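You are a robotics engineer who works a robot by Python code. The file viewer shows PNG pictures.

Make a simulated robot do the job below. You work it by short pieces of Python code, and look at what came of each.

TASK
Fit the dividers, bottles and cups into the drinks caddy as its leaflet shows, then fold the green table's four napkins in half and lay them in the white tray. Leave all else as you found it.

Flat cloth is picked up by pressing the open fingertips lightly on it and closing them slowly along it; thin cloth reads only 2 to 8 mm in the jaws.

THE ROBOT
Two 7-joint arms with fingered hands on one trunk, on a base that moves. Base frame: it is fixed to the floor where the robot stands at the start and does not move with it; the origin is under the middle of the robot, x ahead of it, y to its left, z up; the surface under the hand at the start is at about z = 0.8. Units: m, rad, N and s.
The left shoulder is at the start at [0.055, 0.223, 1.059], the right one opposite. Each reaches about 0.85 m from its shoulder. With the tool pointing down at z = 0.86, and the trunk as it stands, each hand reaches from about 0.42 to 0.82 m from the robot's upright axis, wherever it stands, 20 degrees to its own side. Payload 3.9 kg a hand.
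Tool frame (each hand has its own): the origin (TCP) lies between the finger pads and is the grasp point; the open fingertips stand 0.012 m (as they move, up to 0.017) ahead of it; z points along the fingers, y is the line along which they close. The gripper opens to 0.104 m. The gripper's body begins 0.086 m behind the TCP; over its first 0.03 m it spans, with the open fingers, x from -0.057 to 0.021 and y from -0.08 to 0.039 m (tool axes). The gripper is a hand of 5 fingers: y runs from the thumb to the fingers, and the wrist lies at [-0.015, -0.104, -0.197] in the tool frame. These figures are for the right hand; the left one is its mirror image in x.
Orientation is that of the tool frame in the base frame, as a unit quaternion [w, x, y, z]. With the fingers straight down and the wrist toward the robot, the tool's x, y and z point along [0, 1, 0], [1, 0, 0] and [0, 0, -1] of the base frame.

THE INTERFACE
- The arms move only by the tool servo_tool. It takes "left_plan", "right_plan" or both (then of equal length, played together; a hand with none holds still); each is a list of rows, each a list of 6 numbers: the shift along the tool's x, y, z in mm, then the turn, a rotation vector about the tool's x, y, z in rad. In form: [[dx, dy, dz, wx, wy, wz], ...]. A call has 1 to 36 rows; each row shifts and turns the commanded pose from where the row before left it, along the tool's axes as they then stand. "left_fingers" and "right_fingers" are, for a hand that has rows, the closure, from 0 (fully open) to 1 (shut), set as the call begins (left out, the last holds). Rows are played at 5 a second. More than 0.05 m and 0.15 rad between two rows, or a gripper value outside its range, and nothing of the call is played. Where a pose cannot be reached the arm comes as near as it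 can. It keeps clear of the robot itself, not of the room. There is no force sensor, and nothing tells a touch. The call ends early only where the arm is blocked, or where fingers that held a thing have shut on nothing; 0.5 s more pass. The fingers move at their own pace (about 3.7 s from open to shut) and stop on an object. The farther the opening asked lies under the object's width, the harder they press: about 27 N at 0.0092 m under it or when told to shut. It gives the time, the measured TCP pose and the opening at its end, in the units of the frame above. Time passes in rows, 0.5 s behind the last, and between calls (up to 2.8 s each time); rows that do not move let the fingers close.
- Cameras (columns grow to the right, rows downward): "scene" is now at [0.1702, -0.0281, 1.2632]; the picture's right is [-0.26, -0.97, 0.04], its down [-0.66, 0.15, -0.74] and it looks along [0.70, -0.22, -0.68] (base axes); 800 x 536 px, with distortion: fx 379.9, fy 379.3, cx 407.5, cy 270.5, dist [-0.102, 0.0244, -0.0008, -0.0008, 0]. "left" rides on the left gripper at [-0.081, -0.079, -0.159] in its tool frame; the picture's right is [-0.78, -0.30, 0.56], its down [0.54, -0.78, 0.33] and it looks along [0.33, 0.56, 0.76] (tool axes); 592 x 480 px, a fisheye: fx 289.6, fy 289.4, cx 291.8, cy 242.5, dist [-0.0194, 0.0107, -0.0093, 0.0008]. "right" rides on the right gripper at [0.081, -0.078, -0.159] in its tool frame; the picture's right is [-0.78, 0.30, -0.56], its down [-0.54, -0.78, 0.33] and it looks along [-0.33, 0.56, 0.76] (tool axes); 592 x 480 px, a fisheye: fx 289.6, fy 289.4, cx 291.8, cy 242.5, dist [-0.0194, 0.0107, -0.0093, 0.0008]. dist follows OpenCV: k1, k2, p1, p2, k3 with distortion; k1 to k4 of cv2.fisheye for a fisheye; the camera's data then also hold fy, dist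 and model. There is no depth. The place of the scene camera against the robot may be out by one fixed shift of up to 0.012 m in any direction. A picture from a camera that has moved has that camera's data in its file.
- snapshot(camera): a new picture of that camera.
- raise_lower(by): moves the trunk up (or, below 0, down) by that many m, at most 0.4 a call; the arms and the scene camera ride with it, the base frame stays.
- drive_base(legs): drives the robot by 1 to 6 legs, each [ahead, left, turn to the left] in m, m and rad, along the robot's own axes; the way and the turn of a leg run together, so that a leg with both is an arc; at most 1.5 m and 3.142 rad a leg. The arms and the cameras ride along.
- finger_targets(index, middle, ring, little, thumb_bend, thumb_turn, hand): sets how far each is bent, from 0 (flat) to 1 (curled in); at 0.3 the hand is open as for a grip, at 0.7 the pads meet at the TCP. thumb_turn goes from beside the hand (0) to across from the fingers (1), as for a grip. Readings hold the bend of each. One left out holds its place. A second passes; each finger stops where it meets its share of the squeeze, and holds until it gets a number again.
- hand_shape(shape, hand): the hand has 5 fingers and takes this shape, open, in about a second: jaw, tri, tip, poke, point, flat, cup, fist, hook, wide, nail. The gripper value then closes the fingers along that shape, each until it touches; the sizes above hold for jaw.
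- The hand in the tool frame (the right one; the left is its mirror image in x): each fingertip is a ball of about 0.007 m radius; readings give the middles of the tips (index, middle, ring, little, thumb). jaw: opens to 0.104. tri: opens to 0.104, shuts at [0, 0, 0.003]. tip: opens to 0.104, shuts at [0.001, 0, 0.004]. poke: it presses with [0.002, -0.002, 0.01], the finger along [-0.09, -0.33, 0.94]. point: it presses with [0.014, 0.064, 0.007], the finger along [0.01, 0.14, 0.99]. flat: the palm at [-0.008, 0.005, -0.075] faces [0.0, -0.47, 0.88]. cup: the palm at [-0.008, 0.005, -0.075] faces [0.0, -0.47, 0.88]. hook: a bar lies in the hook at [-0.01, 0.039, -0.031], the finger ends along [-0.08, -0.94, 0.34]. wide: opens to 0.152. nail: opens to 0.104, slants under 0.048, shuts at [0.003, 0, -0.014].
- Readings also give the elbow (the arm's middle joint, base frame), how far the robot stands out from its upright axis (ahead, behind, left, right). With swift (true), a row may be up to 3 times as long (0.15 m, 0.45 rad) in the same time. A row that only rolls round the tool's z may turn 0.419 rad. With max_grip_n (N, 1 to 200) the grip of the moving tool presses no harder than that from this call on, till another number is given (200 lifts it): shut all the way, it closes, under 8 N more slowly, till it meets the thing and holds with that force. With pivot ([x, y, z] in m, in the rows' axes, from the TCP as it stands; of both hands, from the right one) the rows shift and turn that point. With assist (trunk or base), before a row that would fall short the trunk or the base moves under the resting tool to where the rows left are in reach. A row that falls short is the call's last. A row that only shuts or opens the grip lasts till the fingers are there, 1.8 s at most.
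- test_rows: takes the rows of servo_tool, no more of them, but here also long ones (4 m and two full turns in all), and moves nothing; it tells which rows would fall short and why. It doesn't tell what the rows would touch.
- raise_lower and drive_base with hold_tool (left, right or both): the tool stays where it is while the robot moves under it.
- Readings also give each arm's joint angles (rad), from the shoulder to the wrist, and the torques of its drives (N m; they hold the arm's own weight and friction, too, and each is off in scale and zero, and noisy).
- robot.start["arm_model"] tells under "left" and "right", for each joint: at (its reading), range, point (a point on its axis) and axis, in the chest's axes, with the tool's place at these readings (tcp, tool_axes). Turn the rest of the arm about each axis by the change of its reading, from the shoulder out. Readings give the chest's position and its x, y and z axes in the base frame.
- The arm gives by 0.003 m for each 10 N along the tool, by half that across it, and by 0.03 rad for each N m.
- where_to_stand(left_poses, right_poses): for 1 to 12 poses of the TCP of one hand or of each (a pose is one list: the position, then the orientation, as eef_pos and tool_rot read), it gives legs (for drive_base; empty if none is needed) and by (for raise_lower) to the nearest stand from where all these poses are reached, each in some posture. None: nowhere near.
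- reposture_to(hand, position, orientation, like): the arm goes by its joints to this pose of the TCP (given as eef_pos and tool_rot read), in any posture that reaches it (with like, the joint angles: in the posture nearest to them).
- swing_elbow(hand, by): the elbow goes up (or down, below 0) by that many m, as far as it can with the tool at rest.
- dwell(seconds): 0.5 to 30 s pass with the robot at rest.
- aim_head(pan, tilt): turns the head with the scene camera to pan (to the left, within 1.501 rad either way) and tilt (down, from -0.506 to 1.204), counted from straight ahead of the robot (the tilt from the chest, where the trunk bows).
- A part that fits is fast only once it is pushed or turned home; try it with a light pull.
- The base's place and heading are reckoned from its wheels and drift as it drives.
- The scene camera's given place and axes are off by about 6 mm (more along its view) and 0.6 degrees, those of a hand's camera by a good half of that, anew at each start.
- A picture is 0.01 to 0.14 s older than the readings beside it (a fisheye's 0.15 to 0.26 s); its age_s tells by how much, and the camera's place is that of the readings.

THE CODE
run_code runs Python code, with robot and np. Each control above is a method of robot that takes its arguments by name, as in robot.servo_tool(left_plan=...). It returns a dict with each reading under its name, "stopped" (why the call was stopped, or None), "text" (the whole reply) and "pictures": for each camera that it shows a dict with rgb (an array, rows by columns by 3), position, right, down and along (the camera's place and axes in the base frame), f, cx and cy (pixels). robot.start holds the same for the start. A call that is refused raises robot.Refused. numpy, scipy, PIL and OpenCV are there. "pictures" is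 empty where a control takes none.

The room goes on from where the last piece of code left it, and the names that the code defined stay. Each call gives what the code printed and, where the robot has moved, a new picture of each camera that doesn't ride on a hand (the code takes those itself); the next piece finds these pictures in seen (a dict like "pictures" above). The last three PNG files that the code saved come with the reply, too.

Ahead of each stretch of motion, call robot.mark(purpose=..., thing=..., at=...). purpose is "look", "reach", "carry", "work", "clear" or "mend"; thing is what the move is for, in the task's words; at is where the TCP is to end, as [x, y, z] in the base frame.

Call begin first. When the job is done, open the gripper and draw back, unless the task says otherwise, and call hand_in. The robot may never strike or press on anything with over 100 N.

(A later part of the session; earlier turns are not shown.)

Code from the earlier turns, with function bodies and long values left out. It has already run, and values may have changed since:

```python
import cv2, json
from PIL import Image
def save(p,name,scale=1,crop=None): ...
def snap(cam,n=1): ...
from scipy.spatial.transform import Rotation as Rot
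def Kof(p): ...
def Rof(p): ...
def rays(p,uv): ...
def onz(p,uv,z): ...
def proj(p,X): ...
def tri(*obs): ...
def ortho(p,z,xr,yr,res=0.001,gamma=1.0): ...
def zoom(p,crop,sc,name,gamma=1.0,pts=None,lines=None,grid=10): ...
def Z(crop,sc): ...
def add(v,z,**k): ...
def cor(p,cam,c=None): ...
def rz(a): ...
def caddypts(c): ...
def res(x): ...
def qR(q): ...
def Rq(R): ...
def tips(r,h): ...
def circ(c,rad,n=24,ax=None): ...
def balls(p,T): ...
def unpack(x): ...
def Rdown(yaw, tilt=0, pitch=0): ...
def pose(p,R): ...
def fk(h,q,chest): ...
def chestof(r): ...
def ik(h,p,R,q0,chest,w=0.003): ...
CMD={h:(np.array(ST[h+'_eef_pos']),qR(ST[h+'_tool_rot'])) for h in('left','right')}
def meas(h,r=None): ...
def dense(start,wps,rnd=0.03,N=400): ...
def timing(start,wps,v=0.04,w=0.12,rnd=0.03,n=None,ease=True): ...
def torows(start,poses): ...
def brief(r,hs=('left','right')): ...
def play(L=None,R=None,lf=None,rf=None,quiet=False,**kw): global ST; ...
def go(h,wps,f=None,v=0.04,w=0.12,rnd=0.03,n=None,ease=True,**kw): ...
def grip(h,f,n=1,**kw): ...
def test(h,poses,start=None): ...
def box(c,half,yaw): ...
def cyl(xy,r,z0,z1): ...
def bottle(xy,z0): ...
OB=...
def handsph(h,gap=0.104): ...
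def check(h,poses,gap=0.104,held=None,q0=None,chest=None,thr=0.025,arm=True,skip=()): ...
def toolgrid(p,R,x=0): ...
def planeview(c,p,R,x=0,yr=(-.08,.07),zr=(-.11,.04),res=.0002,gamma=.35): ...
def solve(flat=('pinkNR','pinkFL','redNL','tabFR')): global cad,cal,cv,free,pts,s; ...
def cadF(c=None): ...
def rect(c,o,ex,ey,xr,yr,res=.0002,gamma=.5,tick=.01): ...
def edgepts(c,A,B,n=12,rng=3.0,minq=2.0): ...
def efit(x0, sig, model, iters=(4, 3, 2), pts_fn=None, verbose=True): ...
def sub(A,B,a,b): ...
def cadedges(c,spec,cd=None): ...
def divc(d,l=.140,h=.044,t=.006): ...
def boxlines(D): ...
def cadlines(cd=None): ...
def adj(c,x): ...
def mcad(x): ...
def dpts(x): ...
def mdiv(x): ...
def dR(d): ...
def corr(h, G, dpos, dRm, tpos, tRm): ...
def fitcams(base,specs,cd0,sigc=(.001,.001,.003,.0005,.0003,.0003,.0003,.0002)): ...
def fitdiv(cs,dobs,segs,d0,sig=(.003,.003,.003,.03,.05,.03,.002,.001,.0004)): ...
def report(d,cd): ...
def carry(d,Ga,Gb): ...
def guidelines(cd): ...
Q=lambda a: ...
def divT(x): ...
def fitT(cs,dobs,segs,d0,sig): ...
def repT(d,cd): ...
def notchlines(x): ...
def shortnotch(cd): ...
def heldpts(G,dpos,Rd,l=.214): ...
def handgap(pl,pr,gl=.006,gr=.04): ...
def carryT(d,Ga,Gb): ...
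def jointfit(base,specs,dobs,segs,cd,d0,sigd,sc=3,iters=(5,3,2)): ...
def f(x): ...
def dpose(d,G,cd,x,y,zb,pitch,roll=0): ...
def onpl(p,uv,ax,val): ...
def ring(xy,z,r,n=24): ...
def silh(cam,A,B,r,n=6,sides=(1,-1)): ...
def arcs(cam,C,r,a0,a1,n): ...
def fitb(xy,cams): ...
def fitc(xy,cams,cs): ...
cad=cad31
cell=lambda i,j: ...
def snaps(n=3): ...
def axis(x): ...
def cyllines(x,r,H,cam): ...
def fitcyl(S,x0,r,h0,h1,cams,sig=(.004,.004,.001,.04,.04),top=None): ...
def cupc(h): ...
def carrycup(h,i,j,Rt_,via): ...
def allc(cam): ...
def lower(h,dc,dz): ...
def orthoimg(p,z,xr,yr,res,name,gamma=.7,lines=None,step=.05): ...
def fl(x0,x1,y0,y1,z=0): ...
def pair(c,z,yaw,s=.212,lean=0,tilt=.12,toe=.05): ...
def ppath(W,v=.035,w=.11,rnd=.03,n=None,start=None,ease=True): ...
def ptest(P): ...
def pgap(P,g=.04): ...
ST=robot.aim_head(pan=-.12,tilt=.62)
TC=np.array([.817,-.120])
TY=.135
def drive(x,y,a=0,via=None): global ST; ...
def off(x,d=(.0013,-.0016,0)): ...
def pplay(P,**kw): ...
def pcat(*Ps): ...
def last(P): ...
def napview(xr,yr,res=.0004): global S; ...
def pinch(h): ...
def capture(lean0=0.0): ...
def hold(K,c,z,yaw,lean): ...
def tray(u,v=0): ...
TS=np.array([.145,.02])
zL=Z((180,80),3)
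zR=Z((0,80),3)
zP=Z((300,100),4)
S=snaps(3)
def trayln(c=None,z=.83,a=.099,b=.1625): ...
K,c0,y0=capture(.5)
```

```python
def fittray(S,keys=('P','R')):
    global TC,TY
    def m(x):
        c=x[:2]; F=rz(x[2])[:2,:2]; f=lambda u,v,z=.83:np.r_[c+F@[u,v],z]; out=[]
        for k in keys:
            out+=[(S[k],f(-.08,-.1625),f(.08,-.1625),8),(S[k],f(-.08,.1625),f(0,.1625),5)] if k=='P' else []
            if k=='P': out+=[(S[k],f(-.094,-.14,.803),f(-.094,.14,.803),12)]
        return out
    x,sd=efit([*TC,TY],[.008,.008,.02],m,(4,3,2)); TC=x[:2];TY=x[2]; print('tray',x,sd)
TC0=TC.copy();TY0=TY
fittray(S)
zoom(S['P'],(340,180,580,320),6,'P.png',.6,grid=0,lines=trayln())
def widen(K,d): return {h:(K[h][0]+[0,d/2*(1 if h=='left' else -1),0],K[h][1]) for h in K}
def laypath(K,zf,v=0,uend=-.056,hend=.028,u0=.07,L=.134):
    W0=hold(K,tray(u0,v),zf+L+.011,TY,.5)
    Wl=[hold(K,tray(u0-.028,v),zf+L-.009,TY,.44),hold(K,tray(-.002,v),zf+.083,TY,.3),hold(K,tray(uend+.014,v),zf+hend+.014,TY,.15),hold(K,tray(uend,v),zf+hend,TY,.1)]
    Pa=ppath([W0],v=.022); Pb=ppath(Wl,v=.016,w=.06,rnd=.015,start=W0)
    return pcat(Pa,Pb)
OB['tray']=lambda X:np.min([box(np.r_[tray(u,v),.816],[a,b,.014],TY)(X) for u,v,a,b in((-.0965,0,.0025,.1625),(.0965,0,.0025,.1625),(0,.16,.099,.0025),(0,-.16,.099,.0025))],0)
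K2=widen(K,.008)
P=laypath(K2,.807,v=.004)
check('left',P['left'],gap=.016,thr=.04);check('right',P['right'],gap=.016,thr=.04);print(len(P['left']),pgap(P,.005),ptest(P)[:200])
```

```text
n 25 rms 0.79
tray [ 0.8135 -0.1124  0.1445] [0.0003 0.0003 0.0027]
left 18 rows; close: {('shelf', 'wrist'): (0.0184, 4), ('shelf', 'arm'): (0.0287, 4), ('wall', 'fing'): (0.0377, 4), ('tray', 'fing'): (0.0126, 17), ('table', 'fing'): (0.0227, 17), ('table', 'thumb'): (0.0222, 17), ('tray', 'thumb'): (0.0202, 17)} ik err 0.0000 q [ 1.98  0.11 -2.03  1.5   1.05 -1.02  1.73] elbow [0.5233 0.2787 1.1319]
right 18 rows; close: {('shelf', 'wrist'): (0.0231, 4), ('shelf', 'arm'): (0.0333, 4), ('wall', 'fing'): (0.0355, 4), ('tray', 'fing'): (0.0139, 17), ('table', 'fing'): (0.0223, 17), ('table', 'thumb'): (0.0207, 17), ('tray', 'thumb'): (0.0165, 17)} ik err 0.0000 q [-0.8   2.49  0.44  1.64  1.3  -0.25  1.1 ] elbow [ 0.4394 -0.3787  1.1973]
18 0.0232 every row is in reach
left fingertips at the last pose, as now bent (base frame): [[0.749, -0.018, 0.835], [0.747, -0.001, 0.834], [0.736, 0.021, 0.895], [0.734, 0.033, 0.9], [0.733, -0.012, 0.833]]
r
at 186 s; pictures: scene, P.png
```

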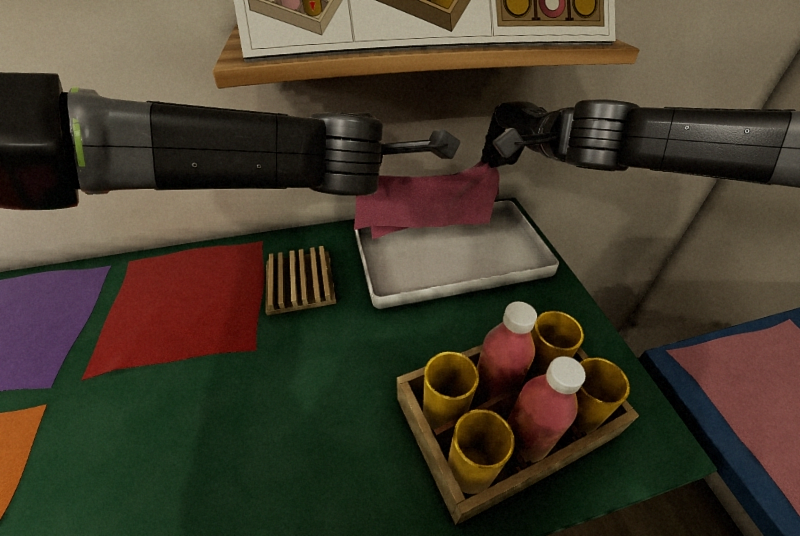

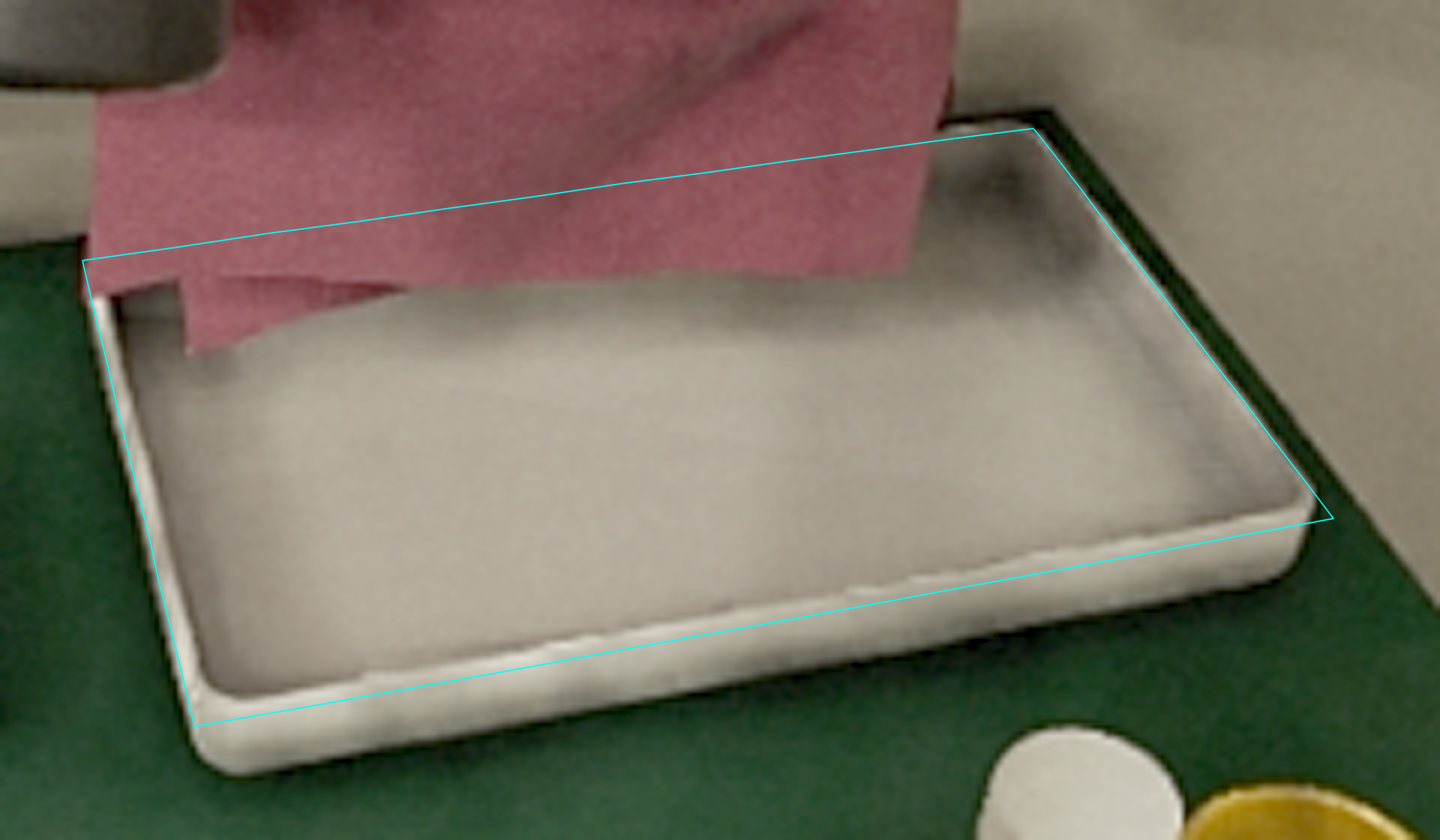

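```python
TC=TC+[.0025,0]
def laypath(K,zf,v=0,uend=-.056,hend=.028,u0=.07,L=.134):
    W0=hold(K,tray(u0,v),zf+L+.011,TY,.58)
    Wl=[hold(K,tray(u0-.028,v),zf+L-.009,TY,.48),hold(K,tray(-.002,v),zf+.083,TY,.32),hold(K,tray(uend+.014,v),zf+hend+.014,TY,.16),hold(K,tray(uend,v),zf+hend,TY,.1)]
    Pa=ppath([W0],v=.022); Pb=ppath(Wl,v=.016,w=.06,rnd=.015,start=W0)
    return pcat(Pa,Pb)
P=laypath(K2,.807,v=.004)
check('left',P['left'],gap=.016,thr=.035);check('right',P['right'],gap=.016,thr=.035); t_=ptest(P); print(t_[:100]); assert t_.startswith('every')
robot.mark(purpose='carry',thing='pink napkin',at=[float(x) for x in P['left'][-1][0]])
pplay(P)
print(ST['left_fingertips'],ST['right_fingertips'])
```

```text
left 18 rows; close: {('shelf', 'wrist'): (0.0307, 0), ('tray', 'fing'): (0.0126, 17), ('table', 'fing'): (0.0227, 17), ('table', 'thumb'): (0.0222, 17), ('tray', 'thumb'): (0.0202, 17)} ik err 0.0000 q [ 1.98  0.11 -2.03  1.49  1.05 -1.02  1.72] elbow [0.5236 0.2783 1.1307]
right 18 rows; close: {('shelf', 'wrist'): (0.0343, 0), ('tray', 'fing'): (0.0139, 17), ('table', 'fing'): (0.0223, 17), ('table', 'thumb'): (0.0207, 17), ('tray', 'thumb'): (0.0165, 17)} ik err 0.0000 q [-0.79  2.51  0.43  1.63  1.32 -0.23  1.1 ] elbow [ 0.4416 -0.3748  1.1991]
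every row is in reach
left fingertips at the last pose, as now bent (base frame): [[0.751, -0.018, 0
left pos [ 0.7514 -0.0096  0.8379] err mm [-2.2  3.9  1.4] rot err [0.008 0.002 0.003] gap 0.0008 elbow [0.523, 0.289, 1.12] 
   q [1.943, 0.141, -1.962, 1.513, 1.018, -1.077, 1.695] tq [19.07, 1.81, 4.51, -1.57, -0.82, -0.28, -0.25]
right pos [ 0.7816 -0.2212  0.8382] err mm [0.3 3.6 2.9] rot err [ 0.    -0.004 -0.001] gap 0.0 elbow [0.433, -0.396, 1.179] 
   q [-0.848, 2.414, 0.583, 1.641, 1.293, -0.36, 1.019] tq [16.12, 3.07, 5.66, -3.12, -0.37, 0.39, 0.02]
[[-0.0079, -0.0009, 0.0039], [0.0091, -0.002, 0.0025], [0.0247, -0.0061, -0.061], [0.0362, -0.0068, -0.0671], [-0.0013, -0.0161, 0.0033]] [[0.0117, 0.0008, 0.003], [-0.0087, -0.0063, -0.0002], [-0.0246, -0.0039, -0.0658], [-0.0373, -0.0055, -0.0702], [0.0014, -0.0071, 0.0015]]
at 192 s; pictures: scene
```

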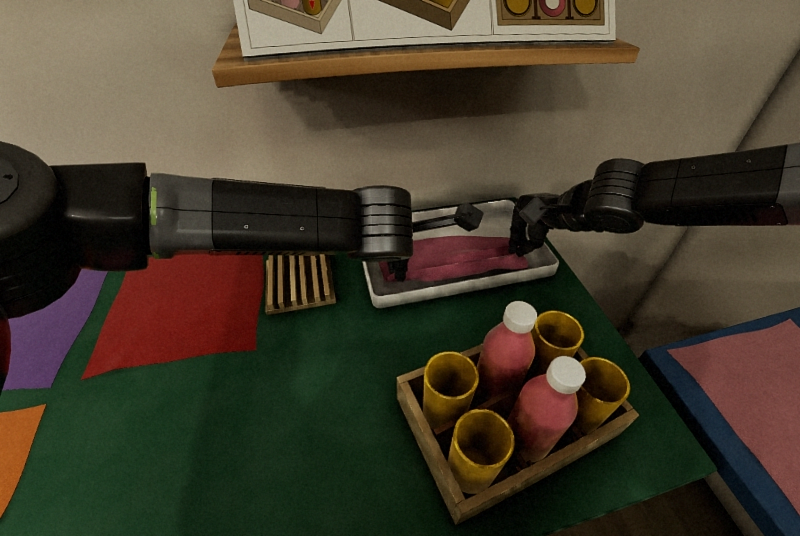

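```python
def trayview(z=.81,res=.0004,n=3):
    global S
    S=snaps(n); xr=(.68,.95);yr=(-.30,.07)
    ims=[ortho(S[k],z,xr,yr,res,.6) for k in 'LR']
    Image.fromarray(np.hstack(ims)).save('o2.png')
    orthoimg(S['P'],z,xr,yr,res,'o1.png',gamma=.6,step=.02)
trayview()
```

```text
at 194 s; pictures: o2.png, o1.png
```

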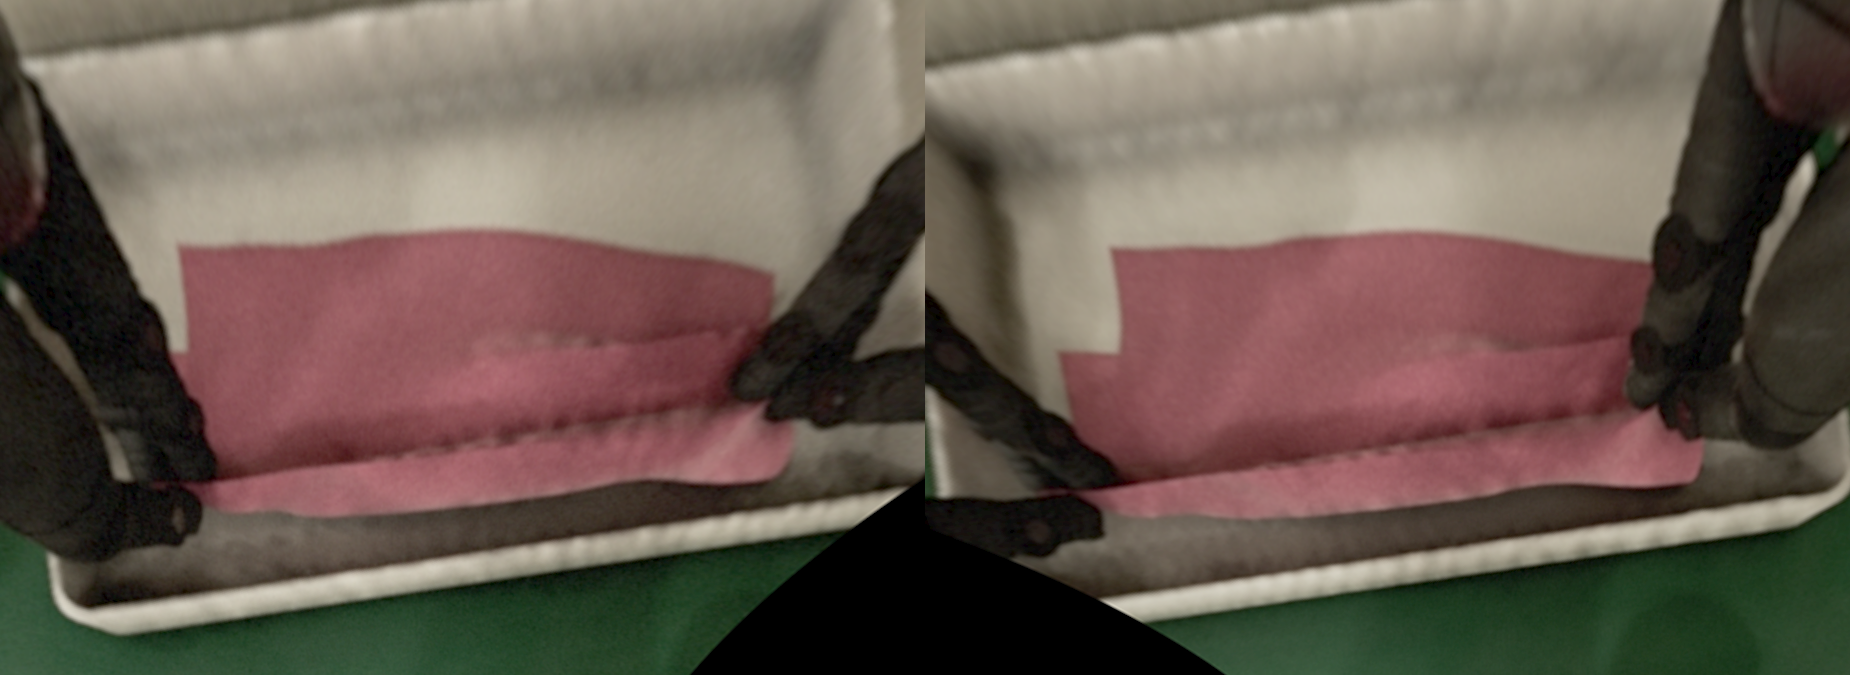

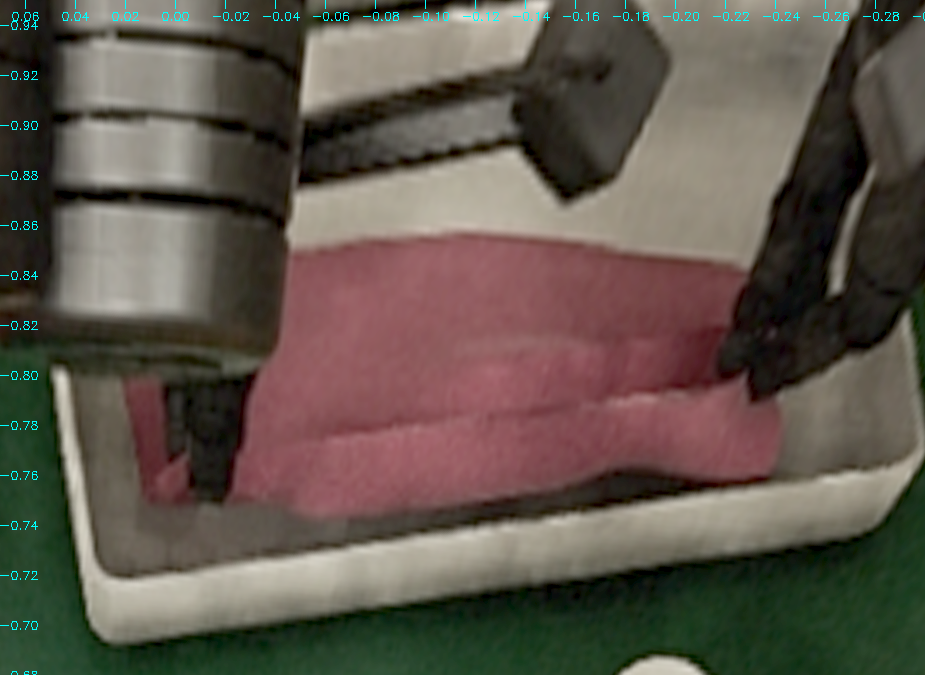

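```python
p,R=CMD['left']
robot.mark(purpose='clear',thing='pink napkin',at=[float(x) for x in p+[0,0,.035]])
grip('left',.84,max_grip_n=14,quiet=True)
go('left',[(p+[0,0,.035],R)],n=3)
```

```text
left pos [ 0.7515 -0.0099  0.8724] err mm [-2.1  3.6  0.9] rot err [0.008 0.002 0.003] gap 0.0178 elbow [0.519, 0.292, 1.14] 
   q [2.004, 0.15, -1.93, 1.517, 1.091, -1.103, 1.644] tq [19.01, 0.71, 4.38, -1.7, -0.86, 0.03, -0.13]
at 196 s; pictures: scene
```

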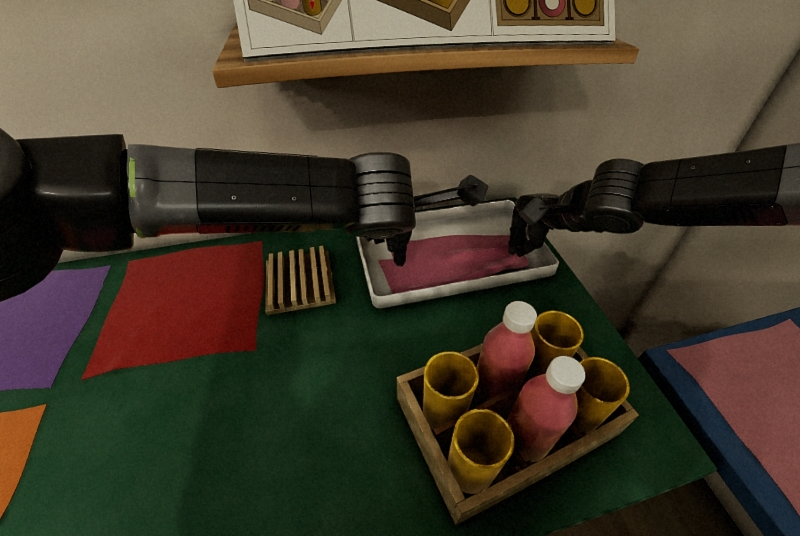

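```python
trayview()
zoom(S['R'],(0,80,412,400),3,'R.png',.6,grid=0)
```

```text
at 198 s; pictures: o2.png, o1.png, R.png
```

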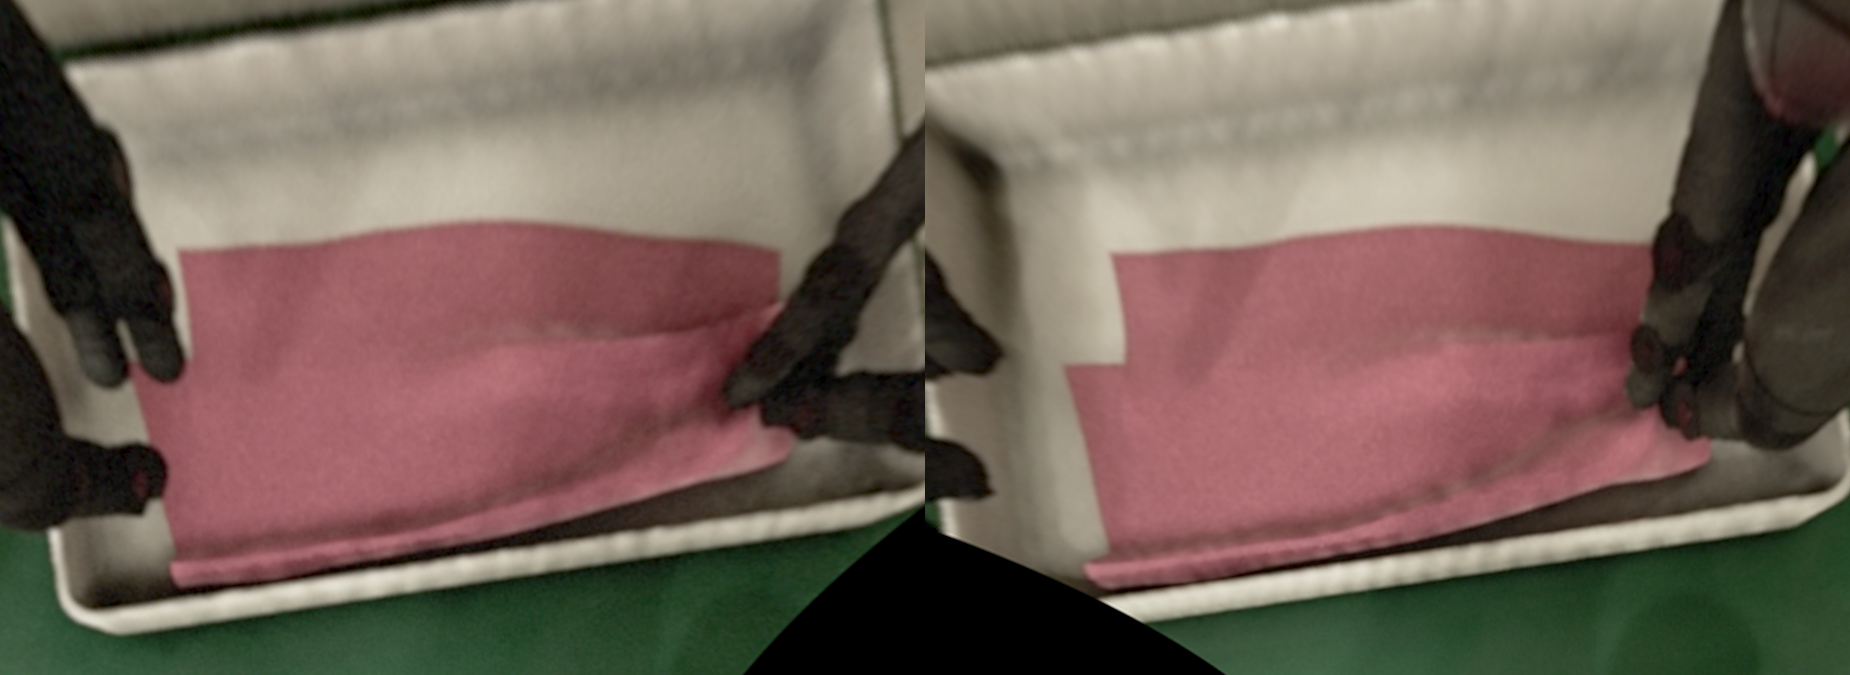

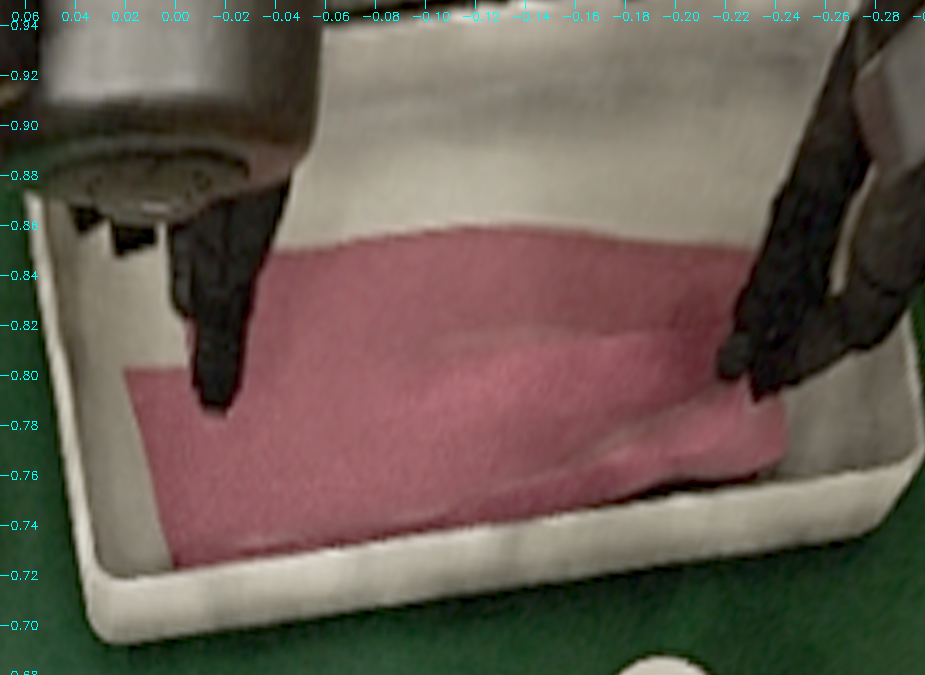

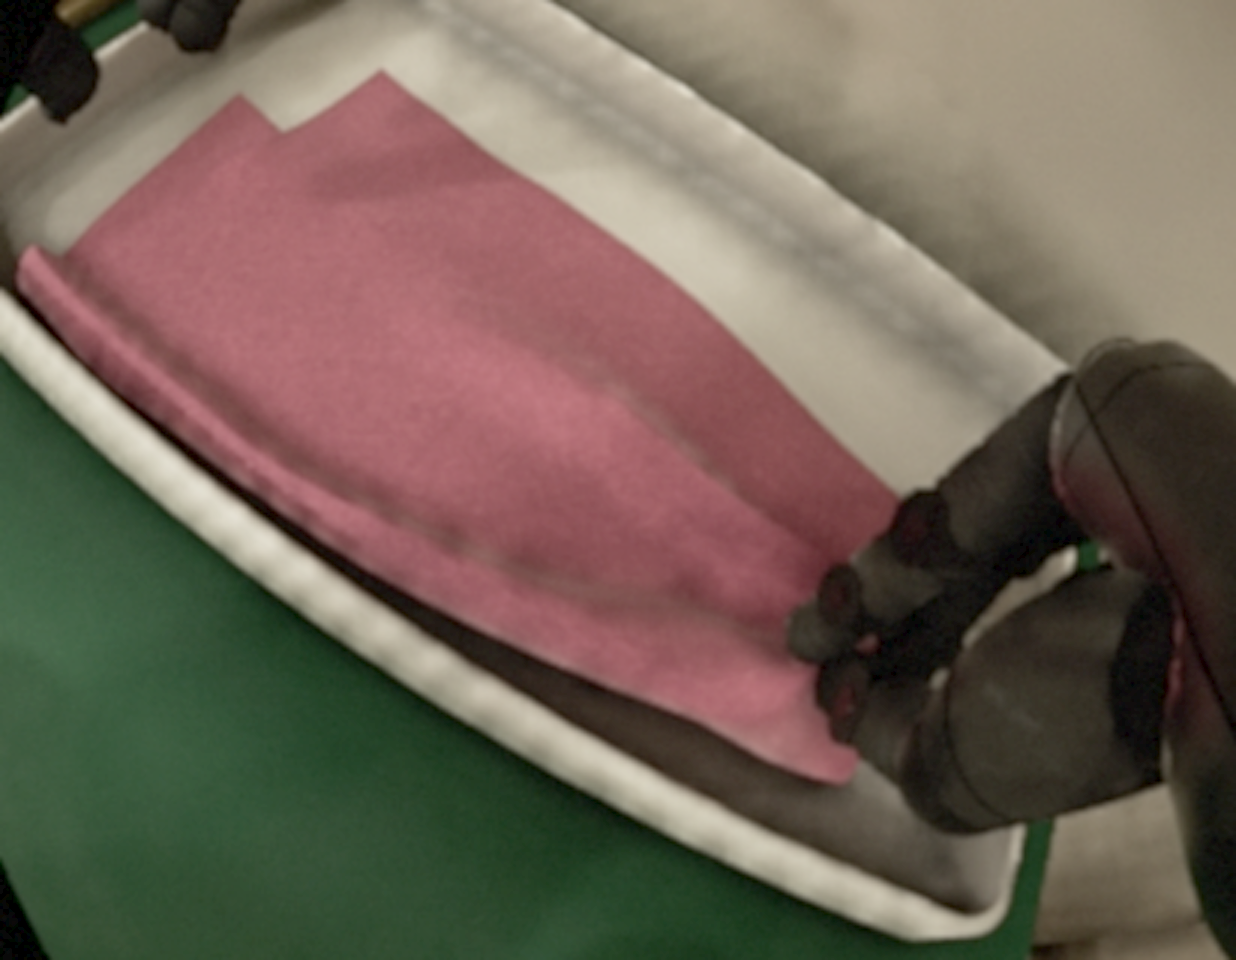

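```python
p,R=CMD['right']
robot.mark(purpose='clear',thing='pink napkin',at=[float(x) for x in p+[0,0,.035]])
grip('right',.84,max_grip_n=14,quiet=True)
go('right',[(p+[0,0,.035],R)],n=3)
```

```text
right pos [ 0.7813 -0.2207  0.8737] err mm [0.  4.1 3.4] rot err [-0.003 -0.004 -0.001] gap 0.0159 elbow [0.421, -0.404, 1.186] 
   q [-0.803, 2.379, 0.646, 1.646, 1.436, -0.443, 0.862] tq [15.98, 3.73, 6.01, -2.58, -0.28, 0.59, 0.01]
at 200 s; pictures: scene
```

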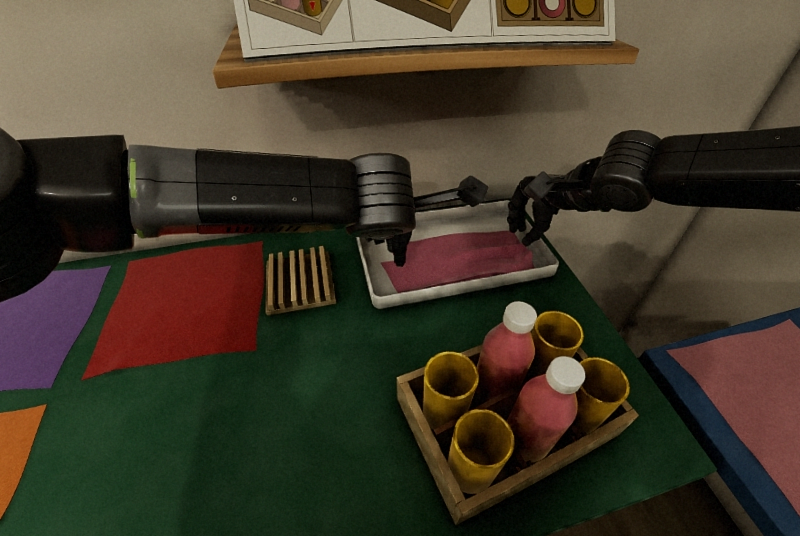

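```python
trayview()
zoom(S['L'],(240,80,592,400),4,'L.png',.6,grid=0)
```

```text
at 200 s; pictures: o2.png, o1.png, L.png
```

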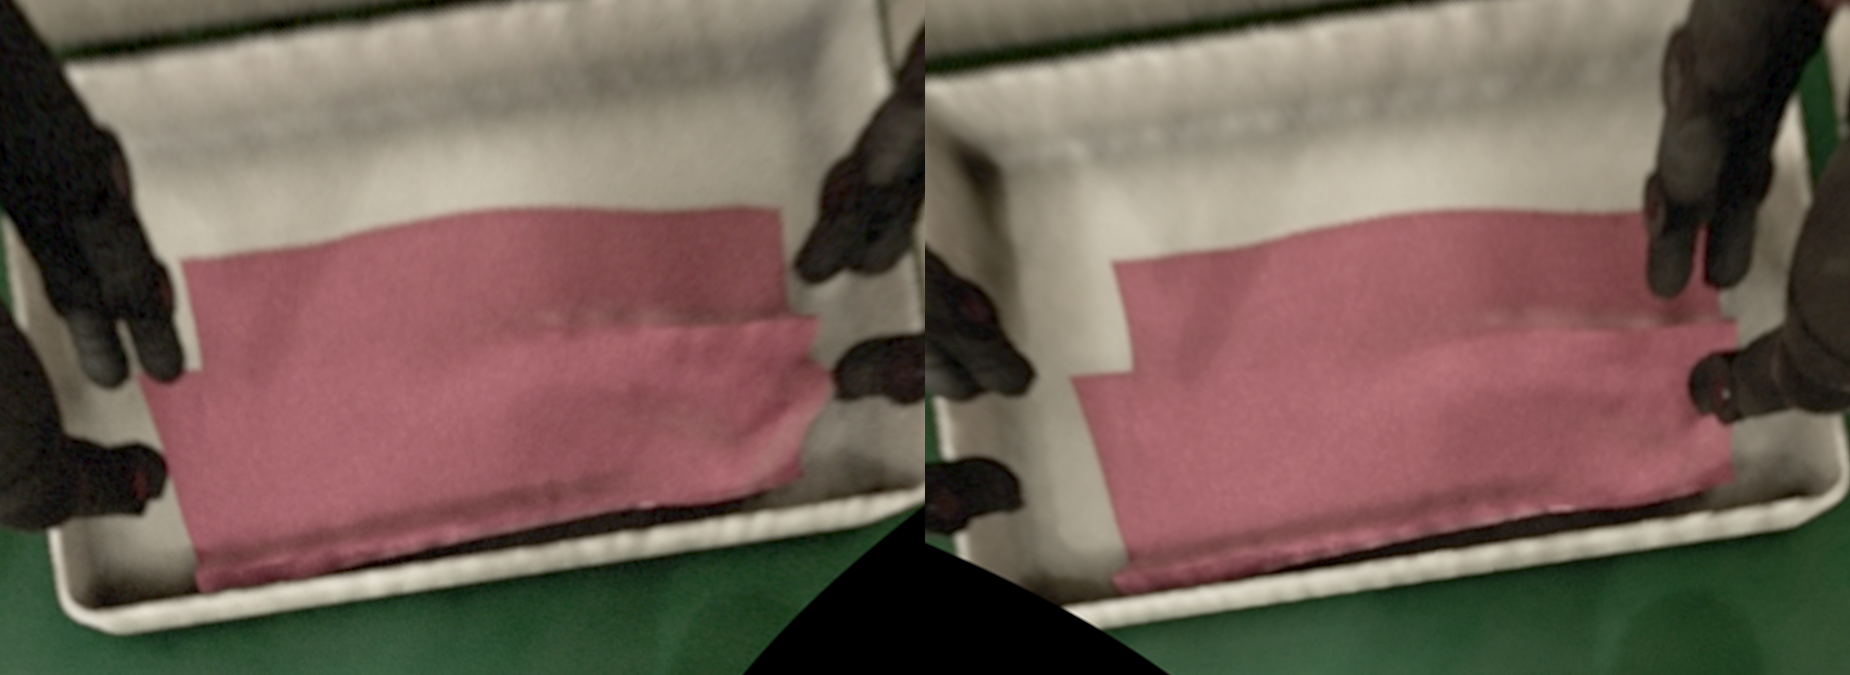

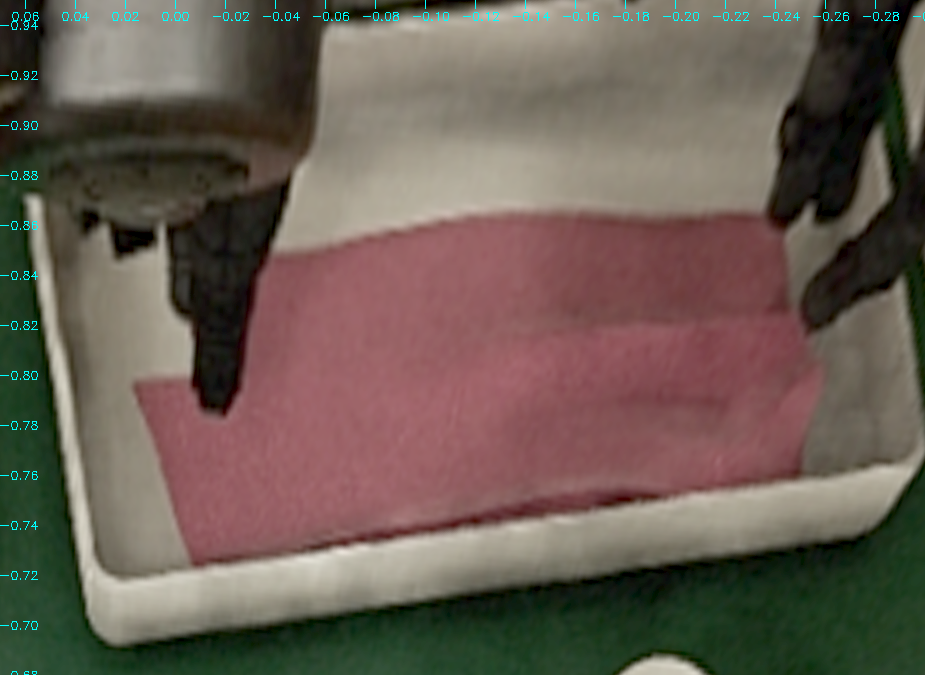

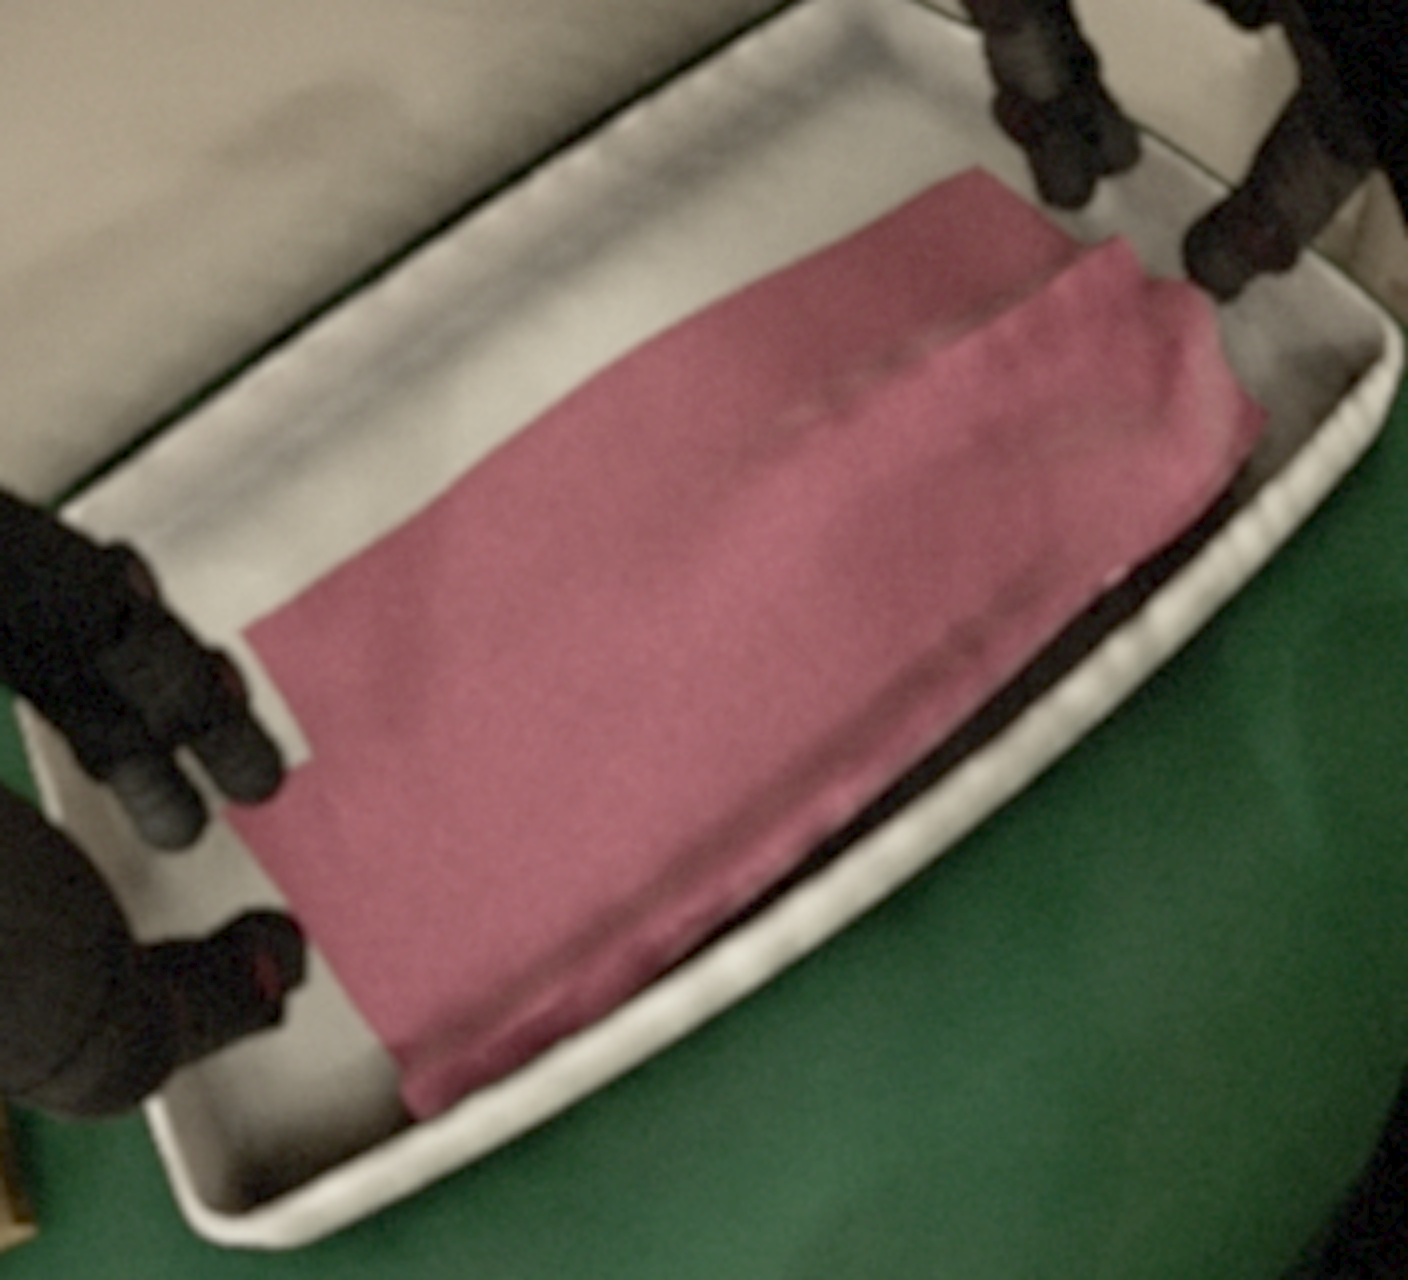

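```python
OB['shelf2']=box([.85,-.06,1.152],[.115,.24,.008],.12)
for k,yy in(('brL',.12),('brR',-.245)): OB[k]=box([.915-.11*yy,yy,1.12],[.035,.012,.03],.12)
nc=np.array([.837,-.123]); ny=.093
A=off(pair(nc,.83,ny,s=.204,lean=.02,tilt=.06,toe=.13)); B=off(pair(nc,.815,ny,s=.204,lean=.02,tilt=.06,toe=.13))
P=pcat(ppath([{h:(A[h][0]+[0,0,.03],A[h][1]) for h in A},A],v=.022,rnd=.02),ppath([B],n=3,ease=False,start=A))
F_=rz(ny)@Rot.from_rotvec([0,-.02,0]).as_matrix(); c_=np.r_[nc,.813]
Kt={h:(F_.T@(B[h][0]-c_),F_.T@B[h][1]) for h in B}
W=[hold(Kt,nc,.87,ny,.15),hold(Kt,tray(.035),.97,TY,.7),hold(Kt,tray(.045),1.04,TY,1.0),hold(Kt,tray(-.075),.915,TY,.45),hold(Kt,tray(.02),.84,TY,.1)]
P2=pcat(P,ppath(W,v=.03,start=B))
print(pgap(P,.02),len(P2['left']))
check('left',P2['left'],gap=.02,thr=.035);check('right',P2['right'],gap=.02,thr=.035)
print(ptest(P)[:400])
W2=[A,B]+W
print(robot.test_rows(left_plan=torows(CMD['left'],[x['left'] for x in W2]),right_plan=torows(CMD['right'],[x['right'] for x in W2]))['text'][:500])
zoom(S['P'],(200,20,660,140),3,'P.png',.5,grid=0,lines=[[[.708,.163+.007,1.144],[.765,-.313+.007,1.144]]])
```

```text
0.0225 31
left 31 rows; close: {('table', 'fing'): (0.0007, 9), ('table', 'thumb'): (0.0017, 9), ('tray', 'fing'): (0.021, 9)} ik err 0.0000 q [ 1.85  0.04 -1.89  1.13  1.08 -1.01  1.35] elbow [0.5302 0.2561 1.0908]
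right 31 rows; close: {('tray', 'fing'): (-0.0089, 9), ('table', 'fing'): (0.0007, 9), ('table', 'thumb'): (0.0017, 9), ('tray', 'thumb'): (0.0282, 9), ('brR', 'fing'): (0.0221, 19)} ik err 0.0005 q [-1.11  2.49  0.89  1.23  1.82 -0.47  0.29] elbow [ 0.4728 -0.3727  1.1267]
every row is in reach
left fingertips at the last pose, as now bent (base frame): [[0.841, -0.027, 0.813], [0.842, -0.01, 0.812], [0.82, 0.01, 0.87], [0.819, 0.021, 0.875], [0.811, -0.018, 0.813]]
right fingertips at the last pose, as now bent (base frame): [[0.862, -0.21, 0.815], [0.865, -0.226, 0.815], [0.846, -0.251, 0.873], [0.848, -0.263, 0.878], [0.832, -0.225, 0.815]]
every row is in reach
left fingertips at the last pose, as now bent (base frame): [[0.835, -0.014, 0.841], [0.835, 0.003, 0.84], [0.807, 0.021, 0.896], [0.806, 0.032, 0.902], [0.804, -0.006, 0.839]]
right fingertips at the last pose, as now bent (base frame): [[0.865, -0.195, 0.844], [0.87, -0.211, 0.843], [0.847, -0.238, 0.9], [0.849, -0.25, 0.905], [0.837, -0.212, 0.841]]
at 200 s; pictures: scene, P.png
```

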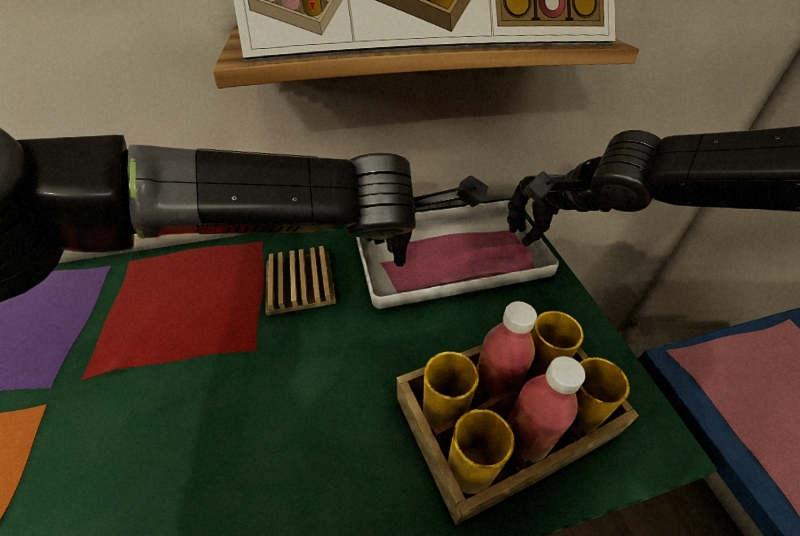

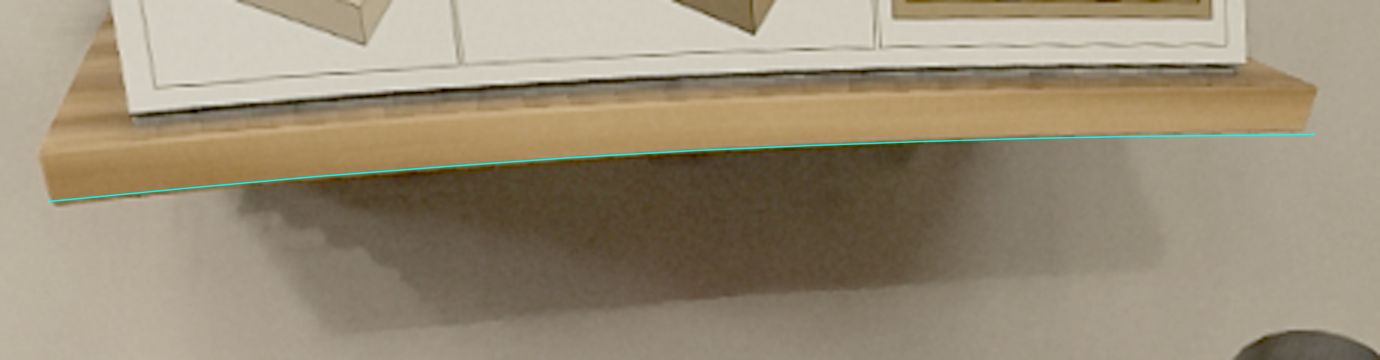

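```python
A=pair(nc,.83,ny,s=.204,lean=.015,tilt=.06,toe=.13); B=pair(nc,.814,ny,s=.204,lean=.015,tilt=.06,toe=.13)
def off2(x): return {'left':(x['left'][0]+[.002,-.0033,0],x['left'][1]),'right':(x['right'][0]+[.002,-.003,0],x['right'][1])}
A=off2(A);B=off2(B)
P=pcat(ppath([{h:(A[h][0]+[0,0,.03],A[h][1]) for h in A},A],v=.022,rnd=.02),ppath([B],n=3,ease=False,start=A))
robot.mark(purpose='mend',thing='pink napkin',at=[float(x) for x in B['left'][0]])
pplay(P,lf=.8,rf=.8,max_grip_n=14)
for h in('left','right'): print(np.round(tips(ST,h)[[0,1,4]],4).tolist(),ST[h+'_fingertips'])
```

```text
left pos [ 0.8274 -0.0205  0.8164] err mm [-2.1  4.2  2.4] rot err [0.003 0.004 0.002] gap 0.0213 elbow [0.529, 0.237, 1.08] 
   q [1.815, -0.016, -1.918, 0.986, 1.246, -0.942, 1.185] tq [18.44, 0.39, 2.81, -1.67, -0.53, 0.18, -0.21]
right pos [ 0.8484 -0.2237  0.8176] err mm [-0.1  3.9  3.6] rot err [-0.006 -0.001  0.003] gap 0.0192 elbow [0.478, -0.364, 1.122] 
   q [-1.133, 2.52, 0.857, 1.18, 1.89, -0.52, 0.278] tq [17.95, 2.34, 5.9, -3.14, -0.03, 0.67, 0.02]
[[0.8444, -0.0301, 0.8129], [0.8451, -0.0126, 0.8119], [0.8093, -0.0209, 0.8142]] [[-0.0088, 0.0173, 0.0042], [0.0088, 0.0174, 0.0042], [0.025, -0.0066, -0.055], [0.036, -0.0078, -0.0608], [-0.0009, -0.0181, 0.0021]]
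[[0.8638, -0.2105, 0.8151], [0.8681, -0.2269, 0.8126], [0.8308, -0.2274, 0.8142]] [[0.0093, 0.0179, 0.0033], [-0.0078, 0.0184, 0.0049], [-0.0254, -0.0076, -0.0564], [-0.0372, -0.0076, -0.0624], [0.0002, -0.018, 0.0032]]
at 203 s; pictures: scene
```

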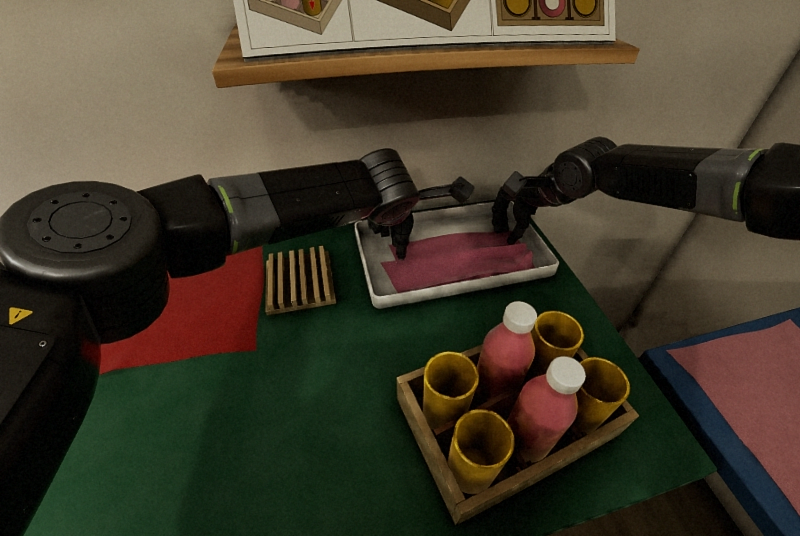

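```python
trayview(.807)
Image.fromarray(np.hstack([cv2.resize((255*(S[k]['rgb'][200:380,c:c+180]/255.)**.55).astype(np.uint8),None,fx=5,fy=5,interpolation=cv2.INTER_CUBIC) for k,c in(('L',230),('R',182))])).save('a.png')
```

```text
at 203 s; pictures: o2.png, o1.png, a.png
```

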